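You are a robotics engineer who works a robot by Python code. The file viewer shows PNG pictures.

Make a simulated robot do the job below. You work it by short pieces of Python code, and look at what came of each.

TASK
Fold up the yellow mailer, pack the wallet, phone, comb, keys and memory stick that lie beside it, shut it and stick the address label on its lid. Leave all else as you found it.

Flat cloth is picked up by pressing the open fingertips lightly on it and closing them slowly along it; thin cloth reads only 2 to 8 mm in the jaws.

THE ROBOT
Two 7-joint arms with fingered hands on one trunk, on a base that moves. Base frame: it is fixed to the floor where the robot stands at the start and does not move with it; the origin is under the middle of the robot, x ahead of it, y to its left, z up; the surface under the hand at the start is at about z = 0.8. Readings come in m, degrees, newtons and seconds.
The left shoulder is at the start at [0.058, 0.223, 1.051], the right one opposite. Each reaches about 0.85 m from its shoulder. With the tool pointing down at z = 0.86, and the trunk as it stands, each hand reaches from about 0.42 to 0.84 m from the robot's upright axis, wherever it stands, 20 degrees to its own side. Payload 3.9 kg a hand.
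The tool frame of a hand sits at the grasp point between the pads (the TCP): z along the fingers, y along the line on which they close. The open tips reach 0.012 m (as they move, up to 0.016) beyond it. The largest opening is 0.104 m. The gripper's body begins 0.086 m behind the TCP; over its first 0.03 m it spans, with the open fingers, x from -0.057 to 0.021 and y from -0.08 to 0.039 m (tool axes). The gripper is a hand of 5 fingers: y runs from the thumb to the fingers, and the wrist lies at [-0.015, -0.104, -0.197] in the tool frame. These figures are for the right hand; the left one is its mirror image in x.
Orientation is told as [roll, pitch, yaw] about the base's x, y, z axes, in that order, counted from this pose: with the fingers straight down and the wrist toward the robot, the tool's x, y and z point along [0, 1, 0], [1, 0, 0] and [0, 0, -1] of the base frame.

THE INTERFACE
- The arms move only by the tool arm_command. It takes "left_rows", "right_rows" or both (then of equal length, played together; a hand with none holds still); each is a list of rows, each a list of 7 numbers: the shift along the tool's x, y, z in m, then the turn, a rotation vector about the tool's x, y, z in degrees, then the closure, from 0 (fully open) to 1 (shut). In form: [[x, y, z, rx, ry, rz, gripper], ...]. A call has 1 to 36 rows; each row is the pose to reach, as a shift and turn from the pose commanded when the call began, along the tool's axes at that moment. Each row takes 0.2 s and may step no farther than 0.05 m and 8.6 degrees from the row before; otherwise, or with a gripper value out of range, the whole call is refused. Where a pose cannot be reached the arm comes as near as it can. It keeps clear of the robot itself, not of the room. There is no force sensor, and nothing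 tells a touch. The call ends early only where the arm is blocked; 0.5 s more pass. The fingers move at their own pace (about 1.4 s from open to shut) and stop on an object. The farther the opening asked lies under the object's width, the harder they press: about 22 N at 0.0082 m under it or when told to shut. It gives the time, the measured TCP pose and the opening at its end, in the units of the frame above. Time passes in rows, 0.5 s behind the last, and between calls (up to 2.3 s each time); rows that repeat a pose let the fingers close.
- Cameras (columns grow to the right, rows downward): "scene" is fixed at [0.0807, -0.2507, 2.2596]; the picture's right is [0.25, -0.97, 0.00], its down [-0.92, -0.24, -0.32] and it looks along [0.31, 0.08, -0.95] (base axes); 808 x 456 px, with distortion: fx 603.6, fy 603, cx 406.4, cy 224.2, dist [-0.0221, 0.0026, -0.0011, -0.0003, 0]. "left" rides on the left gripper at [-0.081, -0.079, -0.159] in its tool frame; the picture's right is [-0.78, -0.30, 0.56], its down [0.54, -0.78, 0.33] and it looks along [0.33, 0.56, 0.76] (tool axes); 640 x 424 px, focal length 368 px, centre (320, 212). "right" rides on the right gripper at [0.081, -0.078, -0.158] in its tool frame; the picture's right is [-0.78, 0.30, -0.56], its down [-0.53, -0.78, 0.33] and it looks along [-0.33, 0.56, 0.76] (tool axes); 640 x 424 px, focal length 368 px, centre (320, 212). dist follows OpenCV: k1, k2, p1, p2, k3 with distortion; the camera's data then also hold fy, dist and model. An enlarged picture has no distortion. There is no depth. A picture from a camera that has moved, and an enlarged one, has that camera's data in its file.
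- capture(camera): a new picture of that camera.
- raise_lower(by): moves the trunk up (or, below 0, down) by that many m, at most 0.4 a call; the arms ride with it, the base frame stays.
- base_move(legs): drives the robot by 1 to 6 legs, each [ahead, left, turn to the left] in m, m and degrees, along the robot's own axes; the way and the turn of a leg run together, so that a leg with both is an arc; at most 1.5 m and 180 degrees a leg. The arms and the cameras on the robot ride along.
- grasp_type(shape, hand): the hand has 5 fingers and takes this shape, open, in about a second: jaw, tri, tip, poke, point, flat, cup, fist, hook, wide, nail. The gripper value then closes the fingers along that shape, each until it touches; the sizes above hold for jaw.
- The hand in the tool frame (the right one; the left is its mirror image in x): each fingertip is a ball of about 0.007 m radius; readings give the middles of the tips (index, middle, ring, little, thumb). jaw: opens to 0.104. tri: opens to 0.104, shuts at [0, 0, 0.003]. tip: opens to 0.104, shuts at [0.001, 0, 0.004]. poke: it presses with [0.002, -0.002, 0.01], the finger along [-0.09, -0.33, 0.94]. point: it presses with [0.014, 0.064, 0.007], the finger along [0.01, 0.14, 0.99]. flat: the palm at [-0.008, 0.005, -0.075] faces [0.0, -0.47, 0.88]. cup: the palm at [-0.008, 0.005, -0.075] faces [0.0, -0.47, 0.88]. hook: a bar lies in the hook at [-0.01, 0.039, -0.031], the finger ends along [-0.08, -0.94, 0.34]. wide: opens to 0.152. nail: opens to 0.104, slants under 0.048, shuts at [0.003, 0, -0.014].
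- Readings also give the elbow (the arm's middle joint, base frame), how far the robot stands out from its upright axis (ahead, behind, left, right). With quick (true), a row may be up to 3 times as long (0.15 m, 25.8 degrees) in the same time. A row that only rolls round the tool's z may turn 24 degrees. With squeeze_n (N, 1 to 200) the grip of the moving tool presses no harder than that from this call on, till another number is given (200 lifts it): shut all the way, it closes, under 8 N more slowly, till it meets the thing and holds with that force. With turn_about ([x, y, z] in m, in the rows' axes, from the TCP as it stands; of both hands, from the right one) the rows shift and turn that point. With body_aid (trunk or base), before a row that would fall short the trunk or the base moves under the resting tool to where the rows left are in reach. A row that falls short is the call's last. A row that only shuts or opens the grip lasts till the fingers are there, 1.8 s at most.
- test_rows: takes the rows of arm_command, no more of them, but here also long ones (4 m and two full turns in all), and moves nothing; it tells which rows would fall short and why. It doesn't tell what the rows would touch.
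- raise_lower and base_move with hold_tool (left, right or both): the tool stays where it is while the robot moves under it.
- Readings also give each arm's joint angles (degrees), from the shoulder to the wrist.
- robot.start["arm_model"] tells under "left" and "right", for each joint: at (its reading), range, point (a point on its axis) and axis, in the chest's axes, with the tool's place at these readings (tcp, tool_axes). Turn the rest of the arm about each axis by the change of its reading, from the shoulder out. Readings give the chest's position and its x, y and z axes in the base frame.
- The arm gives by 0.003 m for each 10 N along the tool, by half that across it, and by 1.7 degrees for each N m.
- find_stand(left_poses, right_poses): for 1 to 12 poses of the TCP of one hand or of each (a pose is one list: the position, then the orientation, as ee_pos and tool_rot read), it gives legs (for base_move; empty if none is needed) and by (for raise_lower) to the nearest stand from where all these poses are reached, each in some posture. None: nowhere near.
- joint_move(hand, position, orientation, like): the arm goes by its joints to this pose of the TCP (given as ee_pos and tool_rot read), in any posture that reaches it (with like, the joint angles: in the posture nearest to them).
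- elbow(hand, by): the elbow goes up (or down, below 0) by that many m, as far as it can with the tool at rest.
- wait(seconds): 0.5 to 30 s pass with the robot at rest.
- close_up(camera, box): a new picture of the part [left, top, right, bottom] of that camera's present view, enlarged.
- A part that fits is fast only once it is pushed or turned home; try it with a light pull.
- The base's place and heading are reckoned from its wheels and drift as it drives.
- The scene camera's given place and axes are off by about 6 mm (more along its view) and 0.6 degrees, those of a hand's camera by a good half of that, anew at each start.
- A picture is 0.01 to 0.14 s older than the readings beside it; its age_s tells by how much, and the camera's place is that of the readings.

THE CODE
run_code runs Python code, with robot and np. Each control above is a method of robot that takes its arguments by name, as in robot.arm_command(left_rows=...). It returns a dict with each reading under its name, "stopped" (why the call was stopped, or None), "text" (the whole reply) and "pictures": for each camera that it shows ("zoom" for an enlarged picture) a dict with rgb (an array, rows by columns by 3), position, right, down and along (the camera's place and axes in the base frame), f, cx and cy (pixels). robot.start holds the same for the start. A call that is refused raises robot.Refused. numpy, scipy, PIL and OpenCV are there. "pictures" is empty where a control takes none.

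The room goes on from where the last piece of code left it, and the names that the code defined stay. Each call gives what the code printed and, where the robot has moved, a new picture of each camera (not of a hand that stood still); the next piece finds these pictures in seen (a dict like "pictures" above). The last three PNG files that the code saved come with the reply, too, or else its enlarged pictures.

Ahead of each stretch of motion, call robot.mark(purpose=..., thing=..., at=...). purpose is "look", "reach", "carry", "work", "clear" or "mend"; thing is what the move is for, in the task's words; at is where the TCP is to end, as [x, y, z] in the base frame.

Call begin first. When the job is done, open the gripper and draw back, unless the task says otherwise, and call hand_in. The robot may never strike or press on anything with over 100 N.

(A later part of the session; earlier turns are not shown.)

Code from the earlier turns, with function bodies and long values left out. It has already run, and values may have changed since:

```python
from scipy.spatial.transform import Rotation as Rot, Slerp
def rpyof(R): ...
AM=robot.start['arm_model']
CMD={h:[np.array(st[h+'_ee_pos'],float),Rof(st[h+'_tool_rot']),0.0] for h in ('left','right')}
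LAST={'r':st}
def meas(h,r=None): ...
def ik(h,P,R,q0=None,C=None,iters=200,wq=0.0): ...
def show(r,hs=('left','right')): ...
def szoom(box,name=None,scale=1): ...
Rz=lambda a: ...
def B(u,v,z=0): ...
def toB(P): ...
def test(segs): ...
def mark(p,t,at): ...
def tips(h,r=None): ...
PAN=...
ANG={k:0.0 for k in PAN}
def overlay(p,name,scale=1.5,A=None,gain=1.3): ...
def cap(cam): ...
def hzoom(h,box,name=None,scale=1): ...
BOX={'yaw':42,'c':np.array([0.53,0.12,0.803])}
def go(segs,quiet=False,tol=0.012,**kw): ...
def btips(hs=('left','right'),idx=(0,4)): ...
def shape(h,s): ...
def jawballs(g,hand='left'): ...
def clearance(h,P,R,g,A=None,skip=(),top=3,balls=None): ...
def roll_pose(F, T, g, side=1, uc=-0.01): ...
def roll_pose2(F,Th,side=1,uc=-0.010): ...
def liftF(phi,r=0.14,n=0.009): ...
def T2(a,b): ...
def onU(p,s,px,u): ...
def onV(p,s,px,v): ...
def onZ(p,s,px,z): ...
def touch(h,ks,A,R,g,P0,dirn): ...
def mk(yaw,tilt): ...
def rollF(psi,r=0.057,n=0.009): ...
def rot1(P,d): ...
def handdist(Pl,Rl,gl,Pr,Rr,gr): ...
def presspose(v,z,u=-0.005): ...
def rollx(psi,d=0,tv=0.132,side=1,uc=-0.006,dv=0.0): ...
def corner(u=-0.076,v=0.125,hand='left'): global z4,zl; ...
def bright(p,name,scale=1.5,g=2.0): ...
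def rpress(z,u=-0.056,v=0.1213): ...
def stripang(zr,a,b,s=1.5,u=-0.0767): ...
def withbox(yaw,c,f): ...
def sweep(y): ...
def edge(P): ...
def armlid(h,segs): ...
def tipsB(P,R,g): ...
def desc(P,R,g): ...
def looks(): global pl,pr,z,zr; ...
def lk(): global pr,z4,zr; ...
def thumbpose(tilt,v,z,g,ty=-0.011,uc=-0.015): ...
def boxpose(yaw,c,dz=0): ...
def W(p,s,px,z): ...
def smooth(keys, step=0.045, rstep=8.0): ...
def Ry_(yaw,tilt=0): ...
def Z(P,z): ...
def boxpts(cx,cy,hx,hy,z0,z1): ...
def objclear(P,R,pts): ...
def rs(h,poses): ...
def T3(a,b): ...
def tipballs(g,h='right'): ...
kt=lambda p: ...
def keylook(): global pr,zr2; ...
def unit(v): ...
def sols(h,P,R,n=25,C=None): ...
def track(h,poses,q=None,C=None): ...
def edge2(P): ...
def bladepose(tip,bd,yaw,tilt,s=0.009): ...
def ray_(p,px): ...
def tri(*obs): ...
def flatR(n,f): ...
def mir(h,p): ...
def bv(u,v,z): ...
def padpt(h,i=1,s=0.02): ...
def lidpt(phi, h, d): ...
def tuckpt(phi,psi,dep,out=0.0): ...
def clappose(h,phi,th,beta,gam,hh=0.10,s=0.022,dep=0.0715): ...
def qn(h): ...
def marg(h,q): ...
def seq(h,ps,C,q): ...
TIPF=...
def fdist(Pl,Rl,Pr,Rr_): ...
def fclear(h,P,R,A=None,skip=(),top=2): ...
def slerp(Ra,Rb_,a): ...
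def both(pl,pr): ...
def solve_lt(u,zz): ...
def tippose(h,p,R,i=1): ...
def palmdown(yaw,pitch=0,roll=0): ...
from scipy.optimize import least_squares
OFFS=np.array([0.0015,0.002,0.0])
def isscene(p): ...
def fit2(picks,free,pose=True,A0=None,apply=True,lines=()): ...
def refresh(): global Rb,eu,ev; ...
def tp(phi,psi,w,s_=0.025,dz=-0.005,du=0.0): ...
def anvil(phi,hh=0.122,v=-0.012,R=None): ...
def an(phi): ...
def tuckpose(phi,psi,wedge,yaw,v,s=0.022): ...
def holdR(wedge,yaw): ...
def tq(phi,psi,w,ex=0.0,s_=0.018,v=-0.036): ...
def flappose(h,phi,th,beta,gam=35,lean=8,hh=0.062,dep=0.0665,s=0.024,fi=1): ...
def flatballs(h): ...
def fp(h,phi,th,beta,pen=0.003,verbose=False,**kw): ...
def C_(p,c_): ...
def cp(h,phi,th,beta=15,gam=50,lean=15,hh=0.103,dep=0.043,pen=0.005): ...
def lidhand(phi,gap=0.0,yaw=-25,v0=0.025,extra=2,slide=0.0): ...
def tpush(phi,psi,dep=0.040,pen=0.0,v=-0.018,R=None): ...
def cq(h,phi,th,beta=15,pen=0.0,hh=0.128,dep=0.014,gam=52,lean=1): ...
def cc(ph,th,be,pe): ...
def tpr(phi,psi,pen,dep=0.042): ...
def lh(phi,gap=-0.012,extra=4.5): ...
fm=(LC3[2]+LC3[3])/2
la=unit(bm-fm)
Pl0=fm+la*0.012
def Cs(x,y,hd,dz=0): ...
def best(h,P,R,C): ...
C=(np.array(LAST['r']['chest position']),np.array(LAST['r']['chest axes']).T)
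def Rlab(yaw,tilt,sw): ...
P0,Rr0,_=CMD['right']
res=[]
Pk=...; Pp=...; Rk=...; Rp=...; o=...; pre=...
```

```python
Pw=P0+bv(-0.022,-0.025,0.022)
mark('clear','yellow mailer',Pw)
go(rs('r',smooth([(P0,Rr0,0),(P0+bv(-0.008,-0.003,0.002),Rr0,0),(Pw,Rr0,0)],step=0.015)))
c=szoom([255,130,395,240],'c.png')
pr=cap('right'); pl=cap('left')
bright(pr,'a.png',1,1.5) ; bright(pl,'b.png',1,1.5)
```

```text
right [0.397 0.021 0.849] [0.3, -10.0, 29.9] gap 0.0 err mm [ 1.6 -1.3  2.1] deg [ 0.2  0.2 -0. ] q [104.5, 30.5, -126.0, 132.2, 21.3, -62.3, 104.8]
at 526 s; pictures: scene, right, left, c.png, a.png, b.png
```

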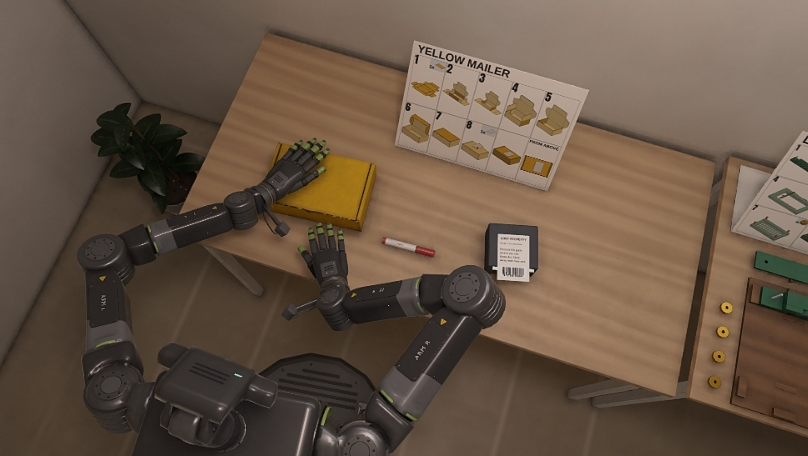

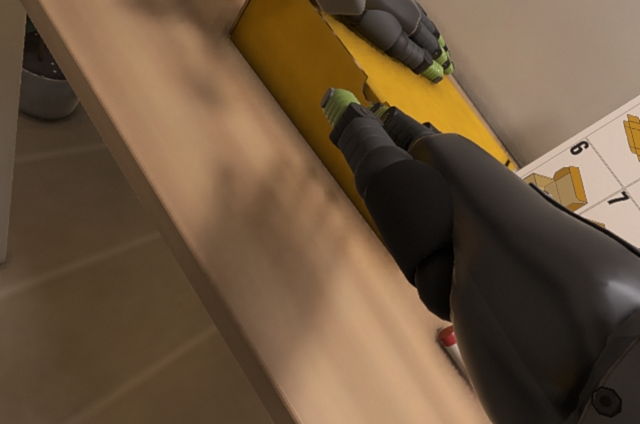

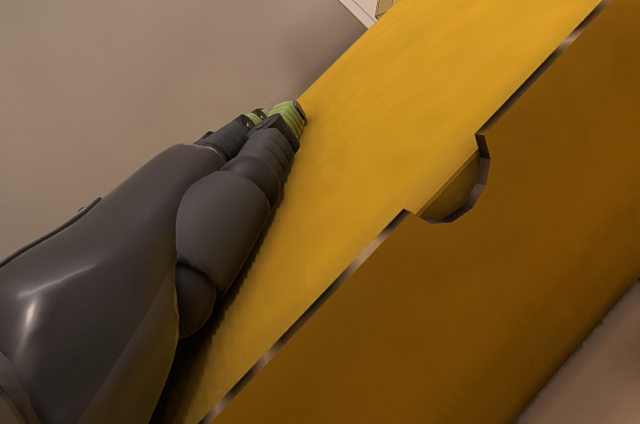

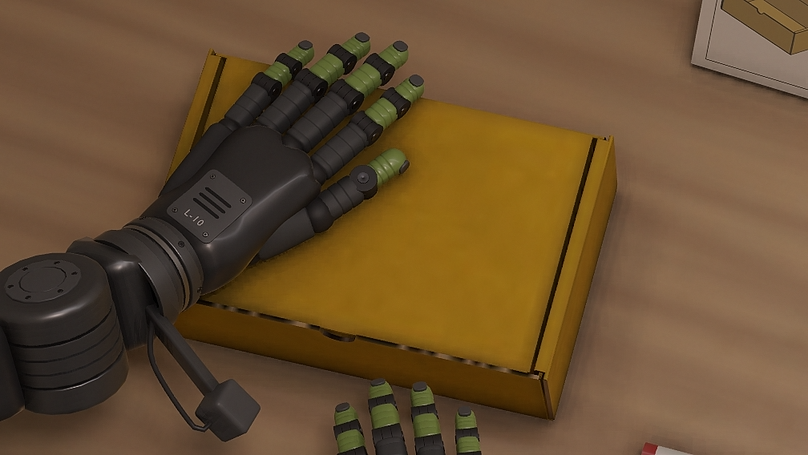

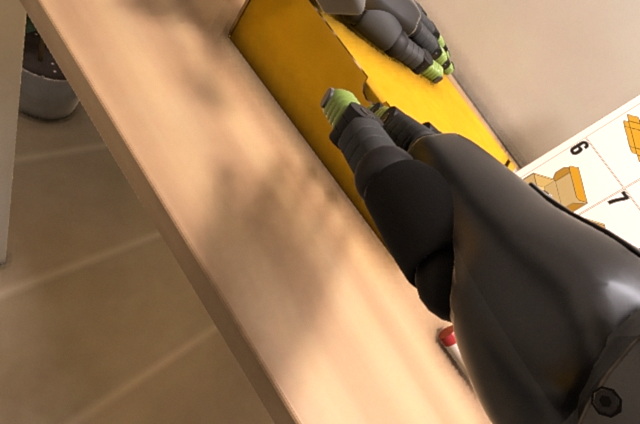

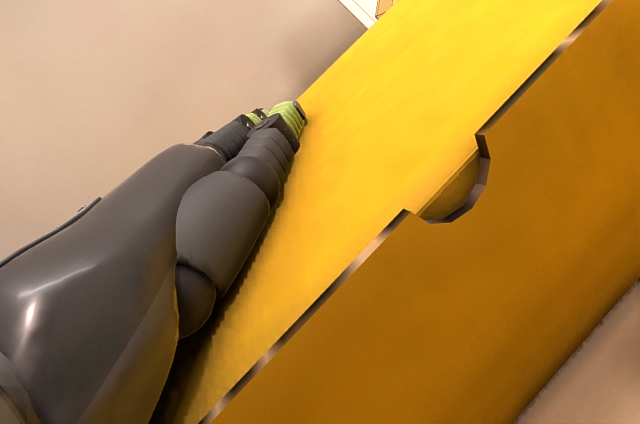

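```python
Rk=Rlab(11.1,62,-10); Pk=Z(Pl0,0.8875); pre=Pk-0.06*la+np.array([0,0,0.012])
P1=CMD['right'][0]
keys=[(P1,Rr0,0),(P1+bv(0.012,-0.07,0.07),slerp(Rr0,Rk,0.12),0),(np.array([0.48,-0.2,0.965]),slerp(Rr0,Rk,0.45),0),(np.array([0.45,-0.36,0.935]),slerp(Rr0,Rk,0.88),0),(pre,Rk,0)]
psA=smooth(keys)
test(rs('r',psA))
print([ (fclear('right',p[0],p[1],top=1)[0][0], fdist(CMD['left'][0],CMD['left'][1],p[0],p[1])[0]) for p in psA])
test(rs('r',psA+[(Pk,Rk,0)][:0])+[{'r':(Pk,Rk,0.5),'n':3}])
```

```text
12 rows: every row is in reach
right fingertips at the last pose, as now bent (base frame): [[0.455, -0.411, 0.995], [0.464, -0.434, 1.003], [0.458, -0.456, 1.0], [0.437, -0.48, 0.988], [0.416, -0.386, 0.969]]
[(38.8, 58), (68.0, 93), (90.6, 131), (116.8, 172), (148.7, 215), (172.7, 257), (200.8, 296), (232.7, 335), (267.4, 376), (303.0, 415), (336.2, 452), (368.5, 487)]
15 rows: every row is in reach
right fingertips at the last pose, as now bent (base frame): [[0.514, -0.4, 0.983], [0.523, -0.422, 0.992], [0.517, -0.444, 0.988], [0.496, -0.468, 0.976], [0.475, -0.374, 0.957]]
at 526 s; pictures: scene
```

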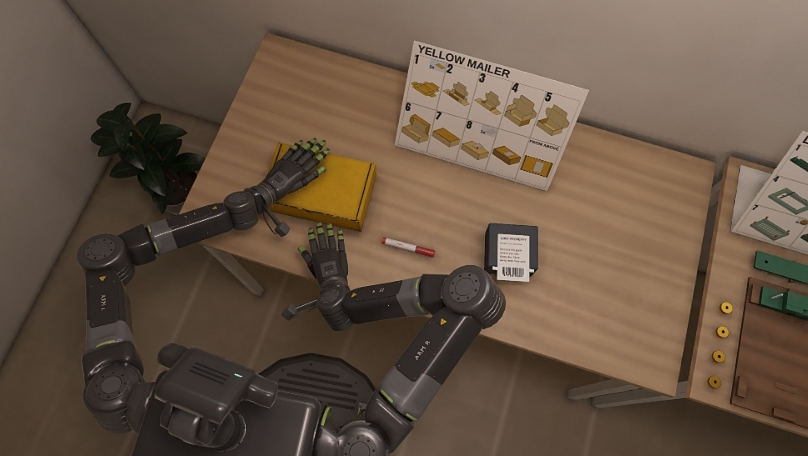

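```python
mark('reach','address label',pre)
go(rs('r',psA))
r=shape('right','tri'); show(r)
print(r['right_fingertips'], r['right_elbow'])
pr=cap('right'); bright(pr,'a.png',2,1.3)
```

```text
right [ 0.432 -0.435  0.899] [-9.4, -62.1, 11.0] gap 0.0 err mm [ 1.  -5.9 -0.8] deg [ 0.3 -0.   0.4] q [82.9, 100.0, -132.1, 109.7, -88.1, -61.6, 160.3]
left [0.618 0.143 0.818] [-0.7, -27.3, -23.8] gap 0.0 err mm [-2.3 -0.9  7.5] deg [-0.2 -0.5  0.3] q [69.1, 33.6, -88.2, 84.7, 12.8, -25.3, 66.3]
right [ 0.433 -0.435  0.899] [-9.5, -62.1, 10.9] gap 0.0991 err mm [ 2.5 -6.  -0.4] deg [ 0.2 -0.1  0.2] q [83.0, 99.8, -132.0, 109.7, -87.7, -61.5, 160.0]
[[0.0087, 0.0607, 0.0014], [-0.0092, 0.0599, 0.0037], [-0.0252, -0.0059, -0.0515], [-0.0368, -0.0083, -0.0563], [0.0095, -0.0508, 0.0037]] [0.0304, -0.5207, 1.1345]
at 530 s; pictures: scene, right, a.png
```

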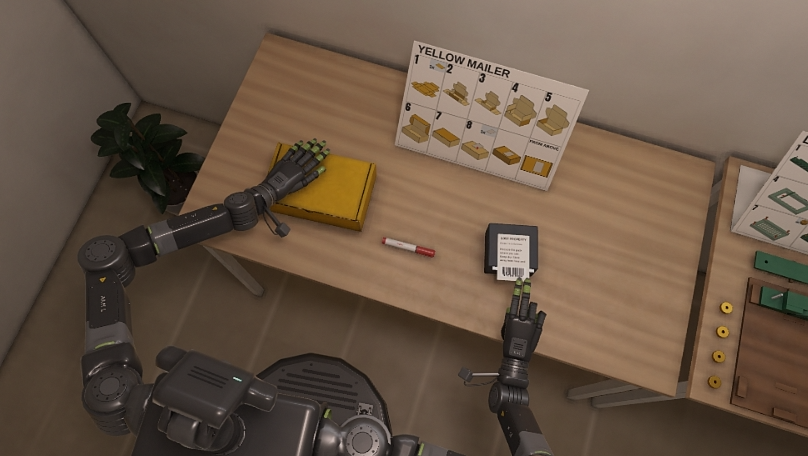

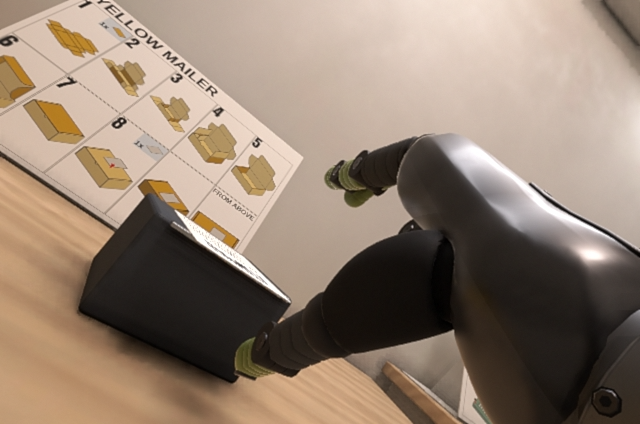

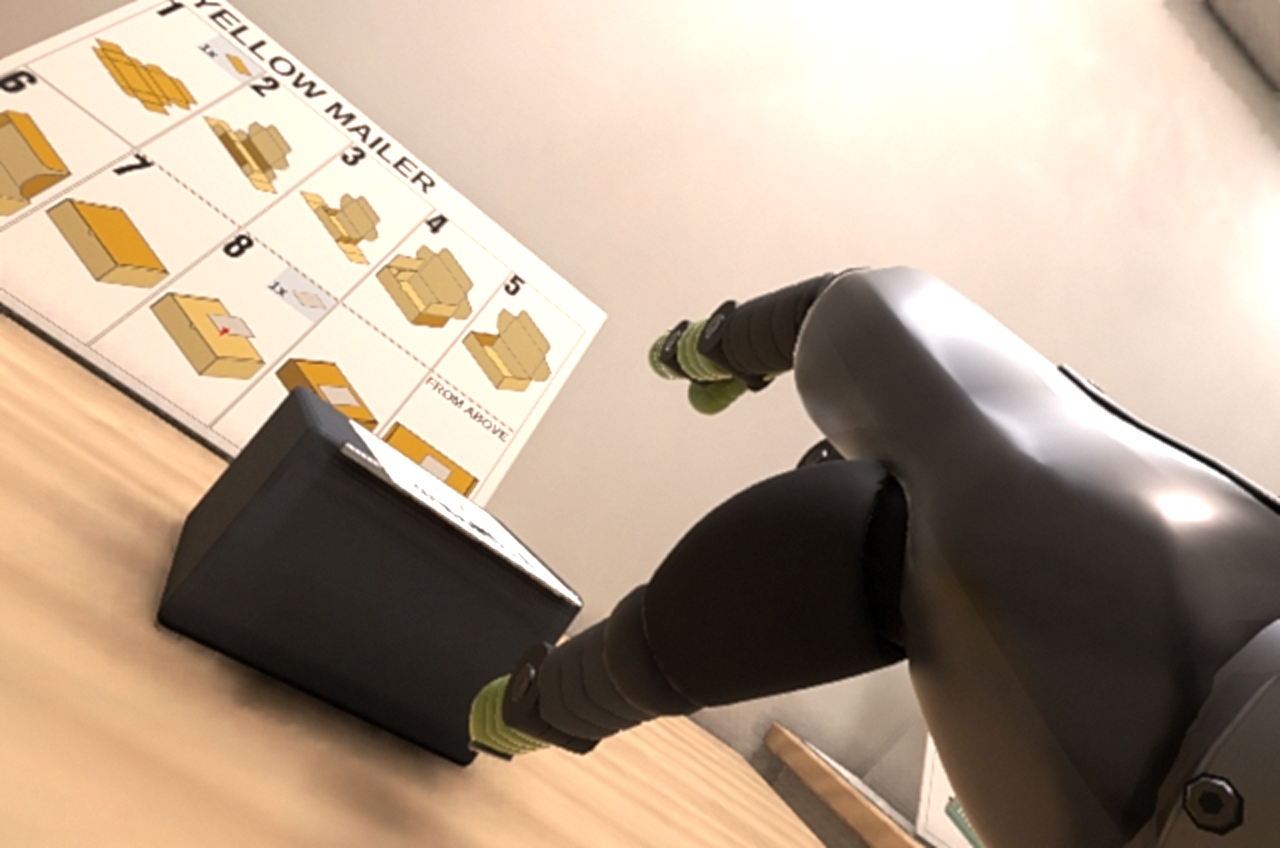

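```python
ph=hzoom('right',[150,190,310,320],'a.png')
psn=szoom([470,215,560,290],'b.png')
print(ph['rgb'].shape,psn['rgb'].shape); print(OFFS)
```

```text
(424, 640, 3) (455, 808, 3)
[0.002 0.002 0.   ]
at 530 s; pictures: a.png, b.png
```

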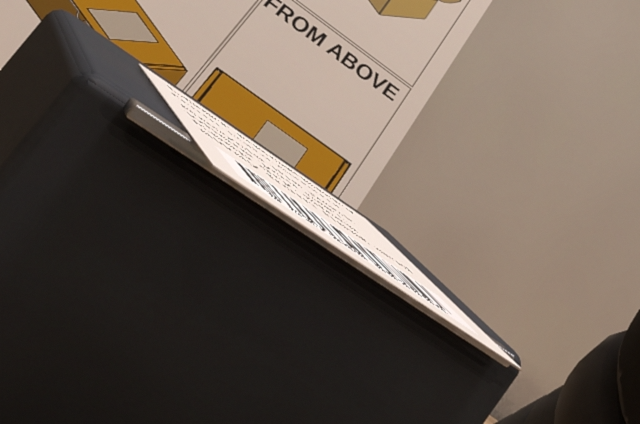

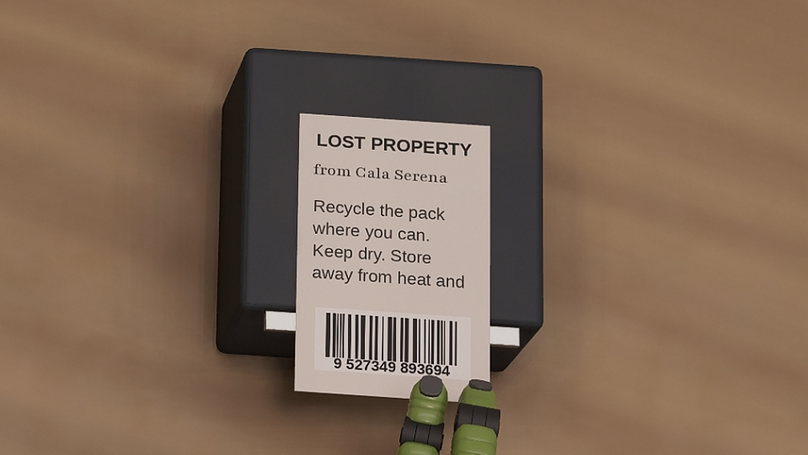

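```python
for nm,a,b in (('FL',(214,170),(295,390)),('FR',(520,368),(489.5,403.5)),('BL',(138,63),(300,113.5)),('BR',(352,211),(490.5,126))):
    X,res=tri((ph,a,np.zeros(3)),(psn,b,OFFS)); print(nm,X.round(4),np.round(res,4))
Pl,Rl,_=CMD['left']
Pup=Pl+np.array([0,0,0.020])
mark('clear','yellow mailer',Pup)
go(rs('l',[(Pl+np.array([0,0,z]),Rl,0) for z in (0.005,0.010,0.015,0.020)]))
c=szoom([255,130,395,240],'c.png')
```

```text
FL [ 0.473 -0.383  0.877] [0.001 0.001]
FR [ 0.488 -0.457  0.878] [0.001 0.001]
BL [ 0.585 -0.36   0.879] [0.002 0.002]
BR [ 0.601 -0.433  0.878] [0.004 0.004]
left [0.618 0.146 0.832] [-0.2, -26.5, -24.2] gap 0.0 err mm [-2.   1.7  1.3] deg [0.5 0.  0.1] q [72.2, 34.5, -89.9, 86.3, 16.8, -26.4, 64.6]
at 532 s; pictures: scene, left, c.png
```

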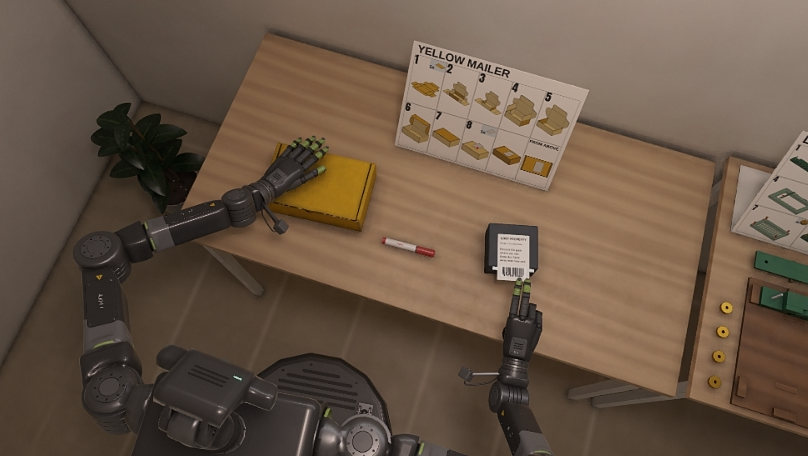

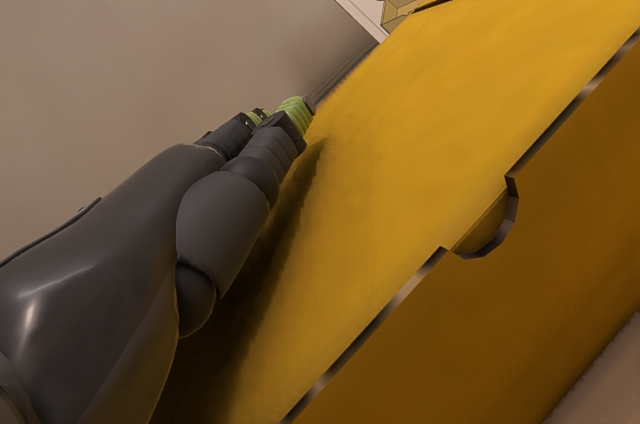

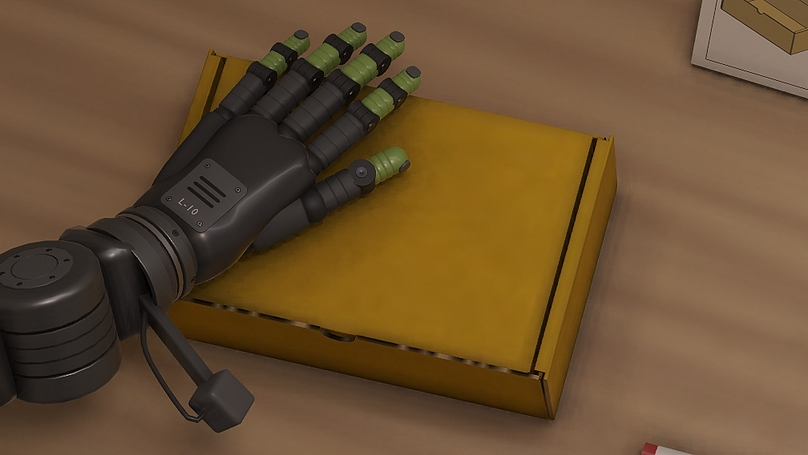

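```python
fm=np.array([0.4805,-0.420,0.8775])
eR=np.array([0.0025,-0.006,-0.0004])
Pk=fm+0.011*la+np.array([0,0,0.0015])
mark('reach','address label',Pk)
Pc=Pk-eR
ps=smooth([(CMD['right'][0],Rk,0),(Pc-0.025*la+np.array([0,0,0.003]),Rk,0.4),(Pc,Rk,0.65)],step=0.016)
go(rs('r',ps)+[{'r':(Pc,Rk,0.65),'n':1}],squeeze_n=8)
print(LAST['r']['right_fingertips'], np.round(tips('right'),4), Pk)
ph=hzoom('right',[150,150,400,320],'a.png')
psn=szoom([470,215,560,290],'b.png')
```

```text
right [ 0.49  -0.417  0.876] [-9.5, -62.1, 10.8] gap 0.0389 err mm [ 1.7 -4.9 -3.2] deg [ 0.2 -0.1  0.1] q [82.1, 87.1, -132.3, 103.2, -78.6, -65.4, 157.3]
[[0.0089, 0.0241, 0.0039], [-0.0093, 0.0239, 0.0044], [-0.0254, -0.0069, -0.0556], [-0.0371, -0.0081, -0.0624], [-0.0002, -0.0292, 0.0036]] [[ 0.505 -0.406  0.895]
 [ 0.506 -0.424  0.896]
 [ 0.439 -0.443  0.898]
 [ 0.433 -0.455  0.901]
 [ 0.48  -0.42   0.849]] [ 0.491 -0.418  0.879]
at 534 s; pictures: scene, right, a.png, b.png
```

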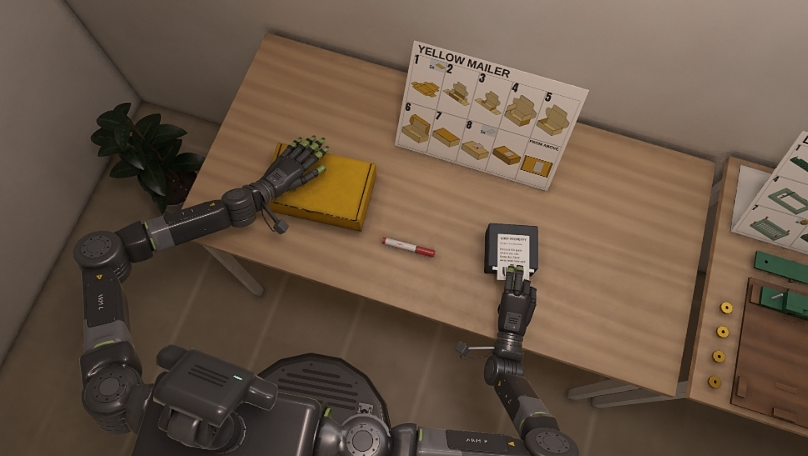

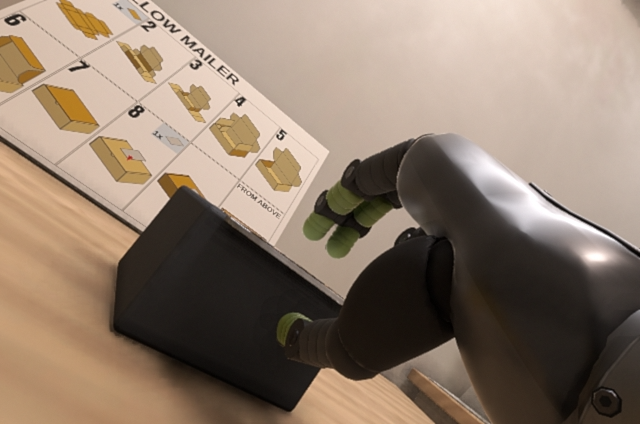

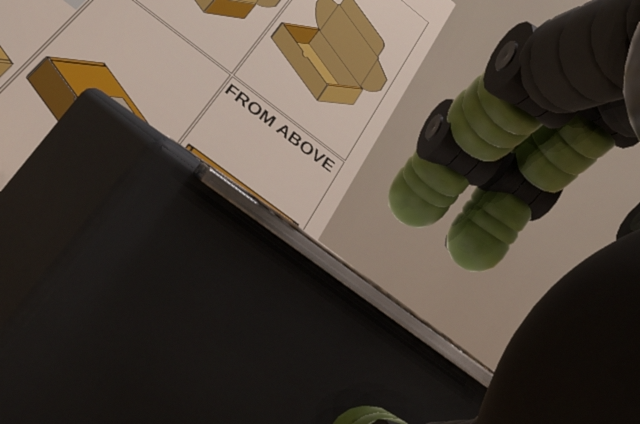

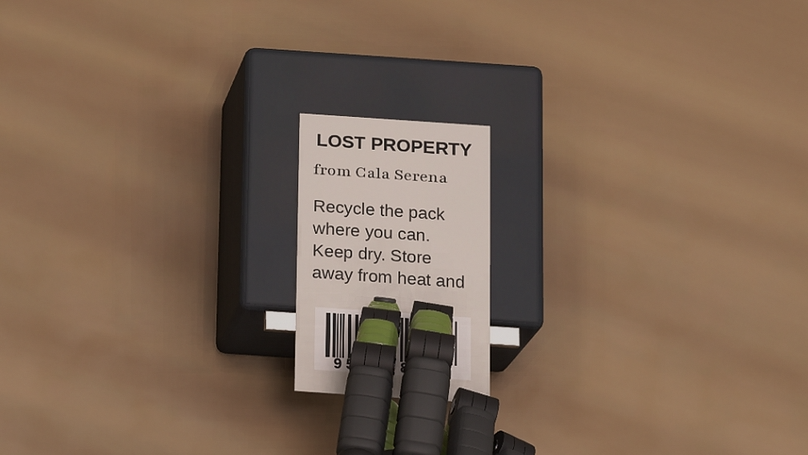

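```python
print(ph['position'])
Pc=Pc+np.array([0.001,0,0.004])
go([{'r':(Pc,Rk,0.85),'n':2},{'r':(Pc,Rk,1.0),'n':2},{'r':(Pc,Rk,1.0),'n':3}],squeeze_n=8)
print(LAST['r']['right_fingertips'], np.round(tips('right'),4))
ph=hzoom('right',[150,150,400,320],'a.png')
psn=szoom([470,215,560,290],'b.png')
```

```text
[ 0.31  -0.345  0.873]
right [ 0.49  -0.415  0.881] [-9.6, -62.2, 10.8] gap 0.0027 err mm [ 0.4 -3.2 -2.5] deg [ 0.2 -0.2  0.1] q [82.4, 87.7, -131.8, 103.9, -78.6, -64.7, 156.8]
[[0.0086, 0.0066, 0.0031], [-0.0094, 0.0063, 0.004], [-0.0246, -0.0078, -0.0631], [-0.0365, -0.0077, -0.0685], [-0.0001, -0.0075, 0.0018]] [[ 0.496 -0.406  0.885]
 [ 0.497 -0.424  0.885]
 [ 0.432 -0.44   0.905]
 [ 0.427 -0.452  0.908]
 [ 0.488 -0.416  0.873]]
at 537 s; pictures: scene, right, a.png, b.png
```

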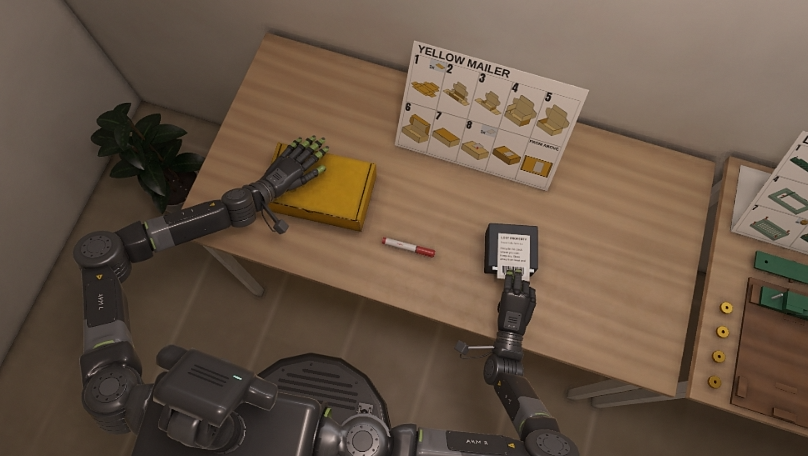

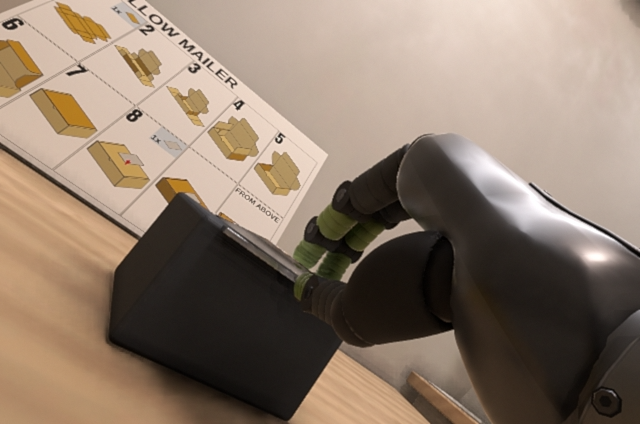

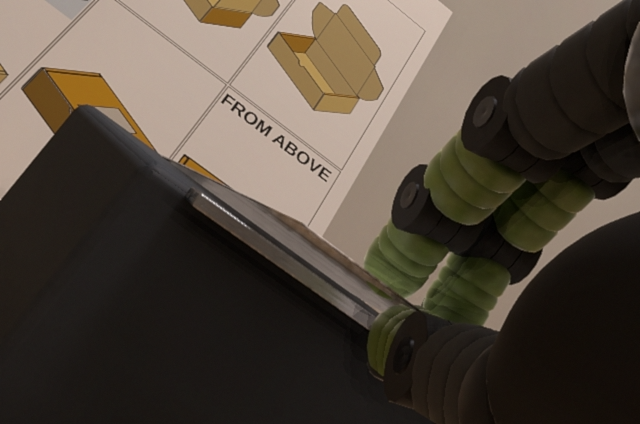

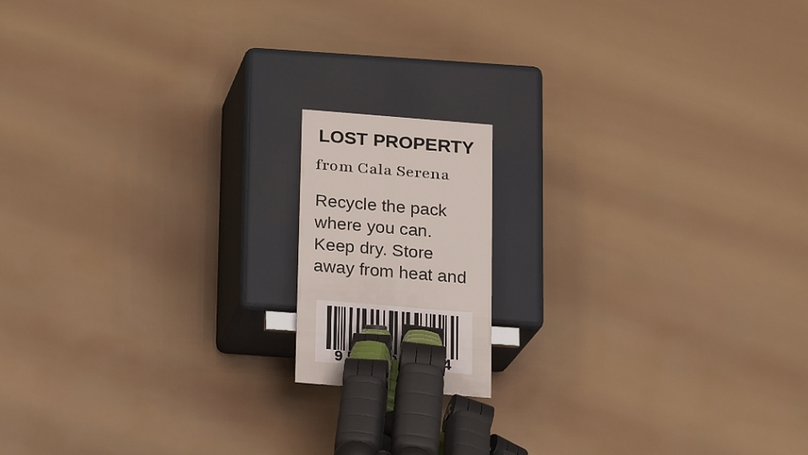

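```python
Pq=Pc+np.array([-0.005,0.02,0.085])
mark('carry','address label',Pq)
ps=smooth([(Pc,Rk,1),(Pc-0.006*la+np.array([0,0,0.015]),Rk,1),(Pc-0.012*la+np.array([0,0,0.045]),Rk,1),(Pq,Rk,1)],step=0.014)
go(rs('r',ps),squeeze_n=8)
print(LAST['r']['right_fingertips'])
ph=cap('right'); bright(ph,'a.png',2,1.2)
psn=szoom([460,200,560,290],'b.png')
```

```text
right [ 0.488 -0.396  0.969] [-9.6, -61.9, 11.0] gap 0.0025 err mm [ 3.4 -3.9  0.4] deg [0.2 0.1 0.3] q [86.6, 99.7, -119.7, 117.9, -73.8, -48.1, 146.7]
[[0.0091, 0.0072, 0.0025], [-0.0087, 0.0045, 0.003], [-0.025, -0.0051, -0.0653], [-0.0368, -0.0046, -0.0692], [-0.0003, -0.005, 0.0023]]
at 539 s; pictures: scene, right, a.png, b.png
```

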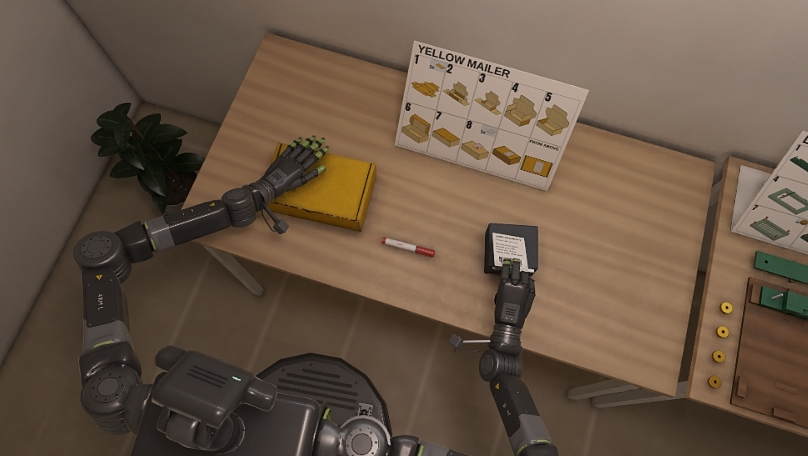

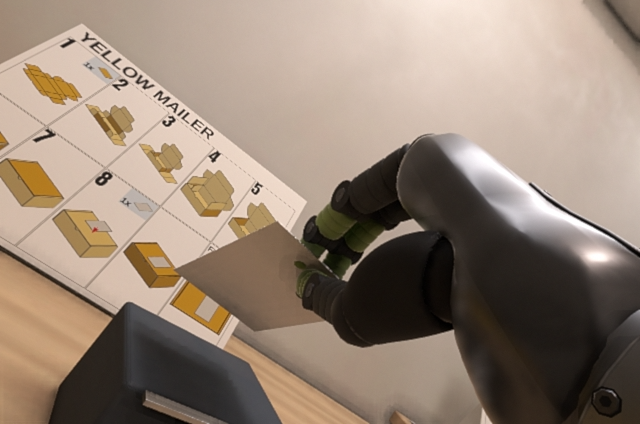

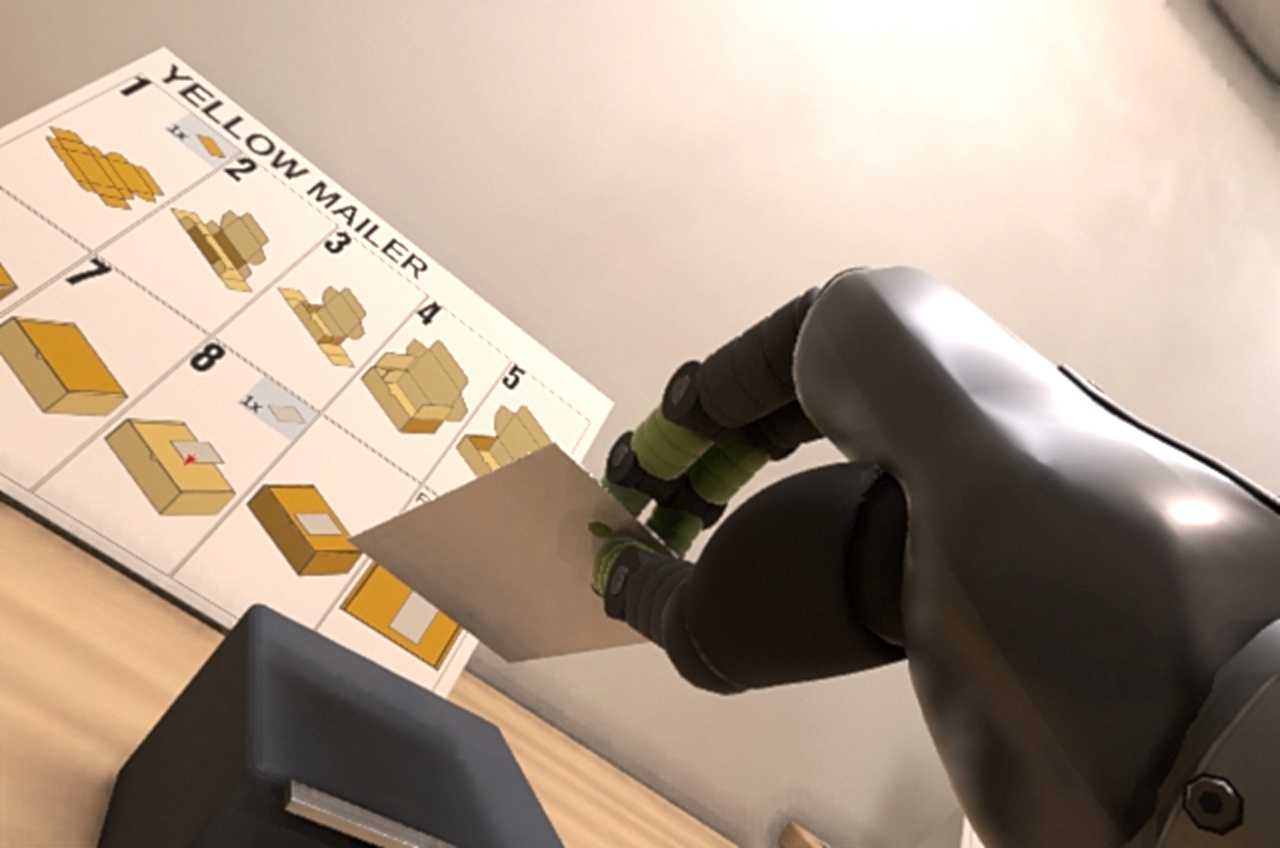

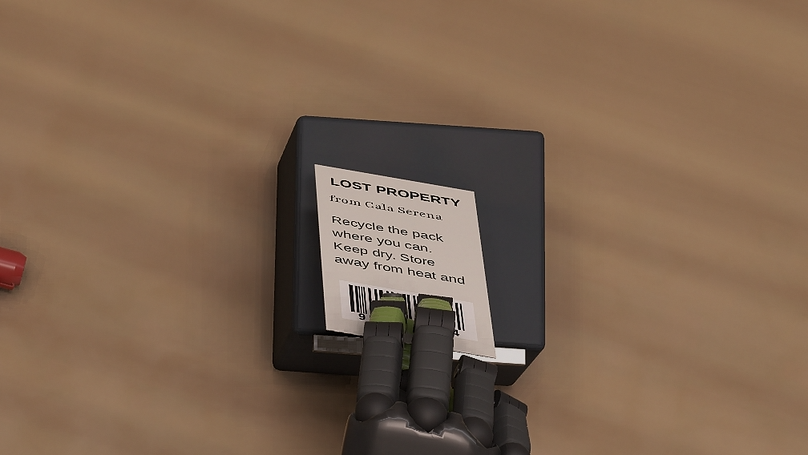

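```python
ph=hzoom('right',[160,205,360,340],'a.png')
pb=szoom([255,130,395,240],'c.png')
print(ANG); print({k:v for k,v in PAN.items() if k in('lid','front','back','base')})
```

```text
{'base': 0.0, 'front': np.float64(85.77366816177413), 'back': 89, 'lid': np.float64(93.88691039199848), 'tuck': 85, 'eFL': 90, 'eBL': 90, 'flL': 85, 'outL': 90, 'stL': 88, 'inL': 92, 'eFR': 90, 'eBR': 90, 'flR': np.float64(83.62540209618469), 'outR': 90, 'stR': 86, 'inR': 94}
{'base': (None, None, None, [(-0.0795, 0.126), (-0.0795, -0.126), (0.081, -0.126), (0.081, 0.126)]), 'front': ('base', (-0.0795, 0), (0, 1, 0), [(-0.0795, 0.1235), (-0.158, 0.1235), (-0.158, -0.1235), (-0.0795, -0.1235)]), 'back': ('base', (0.081, 0), (0, -1, 0), [(0.081, 0.1235), (0.1595, 0.1235), (0.1595, -0.1235), (0.081, -0.1235)]), 'lid': ('back', (0.1595, 0), (0, -1, 0), [(0.1595, 0.116), (0.3155, 0.116), (0.3155, -0.116), (0.1595, -0.116)])}
at 539 s; pictures: a.png, c.png
```

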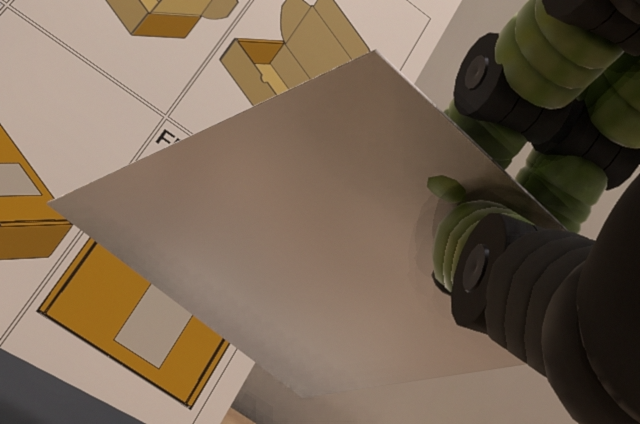

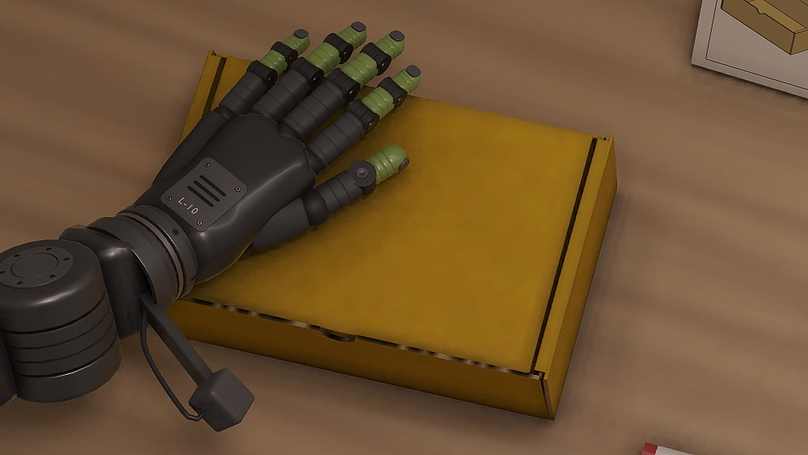

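```python
Pm,Rm=meas('right')[:2]
LC={'FL':(-0.057,0.038),'FR':(-0.057,-0.038),'BL':(0.057,0.038),'BR':(0.057,-0.038)}
def fitlabel(obs,x0):
    def res(x):
        R_=Rot.from_rotvec(x[3:]).as_matrix(); out=[]
        for p,px,k,off in obs:
            X=x[:3]+R_@np.r_[LC[k],0]; o,d=ray_(p,px); out+=list(1000*np.cross(X-o-off,d))
        return np.array(out)
    s=least_squares(res,x0); print('res',np.linalg.norm(s.fun.reshape(-1,3),axis=1).round(1))
    return s.x[:3],Rot.from_rotvec(s.x[3:]).as_matrix()
z3=np.zeros(3)
obs=[(ph,(374,50),'FL',z3),(ph,(48,203),'BL',z3),(ph,(303,399),'BR',z3),(psn,(314.5,164),'BL',OFFS),(psn,(474,191),'BR',OFFS),(psn,(327,330),'FL',OFFS),(psn,(496,358),'FR',OFFS)]
Lc,LR=fitlabel(obs,np.r_[0.53,-0.39,0.95,0,0.4,0.2])
print(Lc,LR,Rot.from_matrix(LR).as_euler('ZYX',degrees=True))
LcT=Rm.T@(Lc-Pm); LRT=Rm.T@LR; print('in tool',LcT,LRT, 'TCP in label',LR.T@(Pm-Lc))
for a,b,k in (((374,50),(327,330),'FL'),((48,203),(314.5,164),'BL'),((303,399),(474,191),'BR')):
    print(k,tri((ph,a,z3),(psn,b,OFFS)))
# lid corners
for nm,px in (('lidBR',(590,137)),('lidFR',(530,371)),('lidBL',(226,58)),('notch',(340,331))):
    o,d=ray_(pb,px); o=o+OFFS; X=o+d*(0.883-o[2])/d[2]; print(nm,X.round(4),toB(X).round(4))
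overlay(pb,'c.png',1.5,dict(ANG,front=89.5,lid=91))
```

```text
res [1.6 1.1 0.5 0.4 1.  0.9 0.9]
[ 0.527 -0.391  0.945] [[ 0.834 -0.117  0.539]
 [ 0.15   0.989 -0.017]
 [-0.53   0.095  0.842]] [10.192 32.028  6.446]
in tool [ 0.005 -0.002  0.045] [[ 0.155  0.982 -0.107]
 [-0.069  0.119  0.991]
 [ 0.986 -0.146  0.086]] TCP in label [-0.046  0.002 -0.001]
FL (array([ 0.475, -0.361,  0.979]), [np.float64(0.0012289013240325203), np.float64(0.0012289013240325381)])
BL (array([ 0.57 , -0.344,  0.919]), [np.float64(0.0007512544672798107), np.float64(0.0007512544672798611)])
BR (array([ 0.58 , -0.42 ,  0.911]), [np.float64(0.0005767160912122604), np.float64(0.0005767160912123478)])
lidBR [ 0.682 -0.01   0.883] [ 0.08  -0.115  0.08 ]
lidFR [ 0.528 -0.018  0.883] [-0.075 -0.117  0.08 ]
lidBL [0.675 0.221 0.883] [0.081 0.116 0.08 ]
notch [0.522 0.098 0.883] [-0.076 -0.002  0.08 ]
at 539 s; pictures: c.png
```

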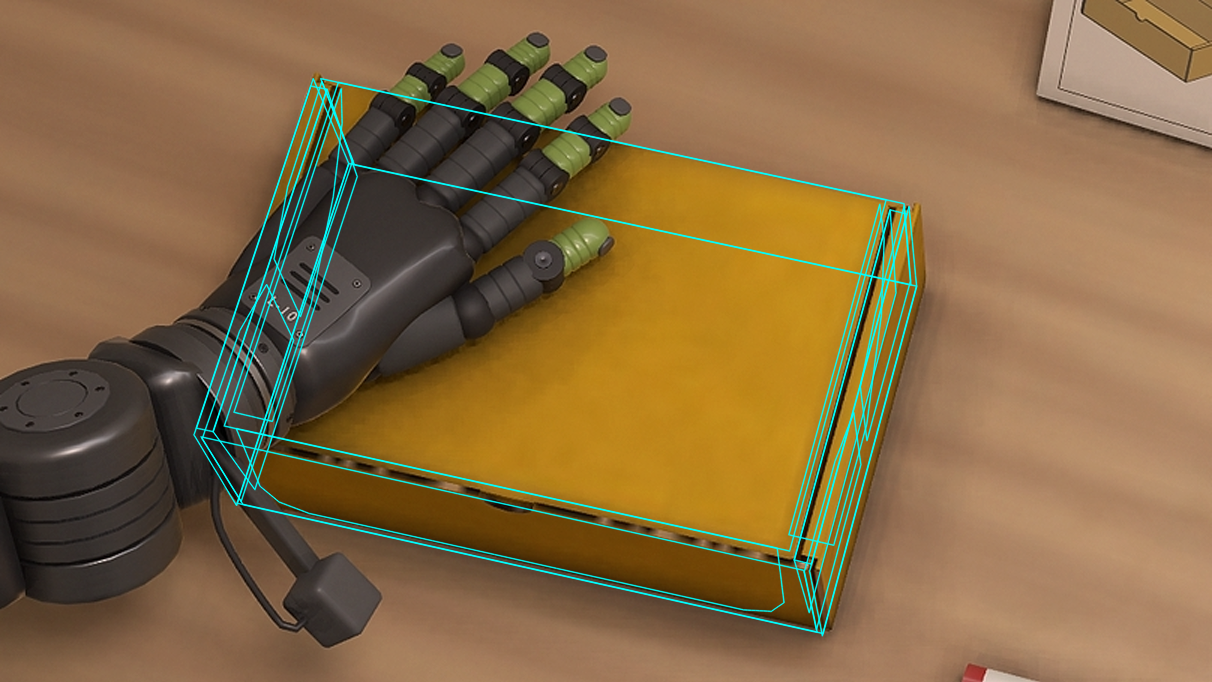

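```python
ZL=0.0805
def layR(pitch,gap=0,uc=0.002,vc=-0.020):
    # tool pose that puts the label's far edge gap above the lid
    LRw=Rz(BOX['yaw'])@Rot.from_euler('y',pitch,degrees=True).as_matrix()
    far=B(uc+0.057,vc,ZL+gap); Lcw=far-LRw@np.array([0.057,0,0])
    R_=LRw@LRT.T; return Lcw-R_@LcT,R_
C=(np.array(LAST['r']['chest position']),np.array(LAST['r']['chest axes']).T)
for pit in (14,18,22,26,32):
    P_,R_=layR(pit)
    ps=smooth([(CMD['right'][0],Rk,1),(np.array([0.53,-0.2,0.99]),slerp(Rk,R_,0.5),1),(P_+[0,0,0.03],R_,1),(P_,R_,1)])
    o,q,el=seq('right',ps,C,qn('right'))
    print(pit,toB(P_).round(3),rpyof(R_).round(1),'cam',toB(P_+R_@np.array([0.081,-0.078,-0.158])).round(3),'wrist',toB(P_+R_@np.array([-0.015,-0.104,-0.197])).round(3),max(x[0] for x in o),min(x[1] for x in o),q.round(),el.round(2))
for yw in (-35,-50,-65,-80):
    R_=palmdown(yw,15); P_=tippose('left',B(0.047,-0.025,ZL+0.007),R_,1)
    o=ik('left',P_,R_,qn('left'),C)
    print(yw,int(o[1]*1000),marg('left',o[0]),o[0].round(),'cam',toB(P_+R_@np.array([-0.081,-0.079,-0.159])).round(3))
```

```text
14 [-0.041 -0.018  0.104] [-42.3 -77.9  36.5] cam [-0.199  0.075  0.041] wrist [-0.253 -0.016  0.035] 0 11 [  67.    7. -113.   80.  -50. -104.  105.] [ 0.33 -0.19  0.99]
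18 [-0.039 -0.018  0.111] [-33.8 -74.4  28.3] cam [-0.201  0.075  0.059] wrist [-0.256 -0.016  0.057] 0 12 [  69.    8. -112.   85.  -45. -103.  103.] [ 0.34 -0.19  1.  ]
22 [-0.036 -0.018  0.118] [-28.5 -70.8  23.1] cam [-0.202  0.075  0.077] wrist [-0.256 -0.016  0.079] 0 13 [  71.    9. -111.   88.  -40. -102.  102.] [ 0.34 -0.2   1.01]
26 [-0.034 -0.018  0.125] [-24.8 -67.   19.7] cam [-0.201  0.075  0.096] wrist [-0.256 -0.016  0.101] 0 14 [  73.   10. -110.   91.  -35. -101.  100.] [ 0.35 -0.2   1.02]
32 [-0.029 -0.018  0.134] [-21.  -61.2  16.3] cam [-0.198  0.075  0.123] wrist [-0.252 -0.016  0.134] 0 14 [  77.   11. -108.   95.  -27.  -99.   98.] [ 0.35 -0.21  1.04]
-35 0 40 [  90.   34. -107.   94.   46.  -29.   51.] cam [-0.18   0.021  0.182]
-50 0 2 [ 111.   21. -145.   83.   48.    9.   64.] cam [-0.16   0.078  0.182]
-65 0 2 [ 106.   19. -145.   66.   21.   32.   81.] cam [-0.126  0.128  0.182]
-80 0 2 [  96.   11. -145.   35.   17.   61.   79.] cam [-0.081  0.168  0.182]
at 539 s; pictures: none, as the robot has not moved
```

```python
A_shut=dict(ANG,front=89.5,lid=90.5); ANG.update(A_shut); refresh()
PR,RR=layR(18)
print(clearance('right',PR,RR,1.0),clearance('right',PR,RR,0.85))
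def lrdist(Pl,Rl,Pr,Rr,g=1.0):
    a,ra,na=flatballs('left'); b,rb,nb=jawballs(g,'right')
    D=np.linalg.norm((Pl+a@Rl.T)[:,None]-(Pr+b@Rr.T)[None],axis=2)-ra[:,None]-rb[None]
    i,j=np.unravel_index(np.argmin(D),D.shape); return round(float(D[i,j])*1000),na[i],nb[j]
for yw in (-55,-65,-75):
  for pt in (15,25):
    R_=palmdown(yw,pt); P_=tippose('left',B(0.046,-0.008,ZL+0.007),R_,1)
    o=ik('left',P_,R_,qn('left'),C)
    tp=[toB(P_+R_@mir('left',TIPF[i])).round(3).tolist() for i in range(5)]
    print(yw,pt,int(o[1]*1000),o[0].round(),o[2][3].round(2),lrdist(P_,R_,PR,RR),tp)
```

```text
[(-5.6, 'front', 'p4'), (-0.7, 'lid', 'p4'), (-0.7, 'tuck', 'p4')] [(-4.7, 'front', 'p4'), (-2.9, 'lid', 'd4'), (1.0, 'tuck', 'p4')]
-55 15 0 [ 109.   23. -145.   78.   29.   17.   78.] [0.29 0.4  1.21] (8, 'f4_0', 't0') [[0.021, -0.012, 0.09], [0.046, -0.008, 0.088], [0.059, 0.012, 0.091], [0.061, 0.046, 0.094], [-0.031, 0.007, 0.102]]
-55 25 0 [ 113.   20. -145.   77.   -8.   21.  118.] [0.29 0.38 1.23] (1, 'f4_0', 't0') [[0.021, -0.012, 0.092], [0.046, -0.008, 0.088], [0.059, 0.012, 0.092], [0.061, 0.045, 0.1], [-0.029, 0.004, 0.112]]
-65 15 0 [ 106.   21. -145.   65.   20.   33.   80.] [0.3  0.39 1.19] (19, 'f4_0', 't0') [[0.02, -0.007, 0.09], [0.046, -0.008, 0.088], [0.062, 0.01, 0.091], [0.07, 0.043, 0.094], [-0.027, 0.02, 0.102]]
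-65 25 0 [ 110.   18. -145.   65.    0.   35.  102.] [0.3  0.37 1.21] (14, 'f4_0', 't0') [[0.021, -0.008, 0.092], [0.046, -0.008, 0.088], [0.063, 0.009, 0.092], [0.07, 0.041, 0.1], [-0.025, 0.017, 0.112]]
-75 15 0 [ 100.   17. -145.   48.   17.   51.   79.] [0.31 0.36 1.16] (32, 'f4_0', 't0') [[0.021, -0.003, 0.09], [0.046, -0.008, 0.088], [0.065, 0.007, 0.091], [0.078, 0.038, 0.094], [-0.021, 0.032, 0.102]]
-75 25 0 [ 104.   15. -145.   49.    4.   51.   92.] [0.31 0.35 1.19] (27, 'f4_0', 't0') [[0.021, -0.003, 0.092], [0.046, -0.008, 0.088], [0.065, 0.006, 0.092], [0.079, 0.036, 0.1], [-0.02, 0.029, 0.112]]
at 539 s; pictures: none, as the robot has not moved
```

```python
for pit in (22,25,28,32):
    PR,RR=layR(pit); print(pit,clearance('right',PR,RR,1.0,top=2),clearance('right',PR,RR,0.85,top=2))
PR,RR=layR(25)
for yw in (-45,-55,-65):
  for rl in (10,):
    R_=palmdown(yw,17,rl); P_=tippose('left',B(0.046,-0.017,ZL+0.007),R_,0)
    o=ik('left',P_,R_,qn('left'),C)
    tp=[toB(P_+R_@mir('left',TIPF[i])).round(3).tolist() for i in range(5)]
    print(yw,rl,int(o[1]*1000),o[0].round(),o[2][3].round(2),lrdist(P_,R_,PR,RR),tp,fclear('left',P_,R_))
print(btips('l',range(5)) if False else np.round([toB(t) for t in tips('left')],3))
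```

```text
22 [(2.6, 'front', 'p4'), (4.9, 'lid', 'p4')] [(2.4, 'front', 'p4'), (5.4, 'lid', 'p4')]
25 [(9.6, 'front', 'p4'), (10.7, 'lid', 'p4')] [(9.1, 'front', 'p4'), (10.8, 'lid', 'p4')]
28 [(16.8, 'front', 'p4'), (17.0, 'lid', 'p4')] [(16.1, 'front', 'p4'), (16.9, 'lid', 'p4')]
32 [(26.0, 'lid', 'p4'), (26.0, 'tuck', 'p4')] [(25.6, 'lid', 'p4'), (25.6, 'tuck', 'p4')]
-45 10 0 [ 110.   21. -142.   83.   68.   -1.   38.] [0.29 0.39 1.22] (14, 'f4_3', 't0') [[0.046, -0.017, 0.088], [0.071, -0.01, 0.089], [0.08, 0.011, 0.096], [0.077, 0.044, 0.103], [-0.008, -0.007, 0.097]] [(-1.6, 'lid', 'f0_0'), (5.3, 'back', 'f1_0')]
-55 10 0 [ 109.   20. -145.   73.   22.   15.   79.] [0.3  0.38 1.21] (23, 'f4_2', 't0') [[0.046, -0.017, 0.088], [0.072, -0.014, 0.089], [0.085, 0.004, 0.096], [0.087, 0.038, 0.103], [-0.006, 0.003, 0.097]] [(-1.6, 'lid', 'f0_0'), (4.7, 'back', 'f1_0')]
-65 10 0 [ 105.   17. -145.   60.   18.   31.   77.] [0.31 0.36 1.19] (31, 'f4_0', 't0') [[0.046, -0.017, 0.088], [0.072, -0.019, 0.089], [0.088, -0.003, 0.096], [0.096, 0.03, 0.103], [-0.001, 0.011, 0.097]] [(-1.6, 'lid', 'f0_0'), (4.6, 'back', 'f1_0')]
[[ 0.083 -0.001  0.094]
 [ 0.103  0.015  0.093]
 [ 0.103  0.039  0.093]
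 [ 0.09   0.07   0.093]
 [ 0.029 -0.005  0.095]]
at 539 s; pictures: none, as the robot has not moved
```

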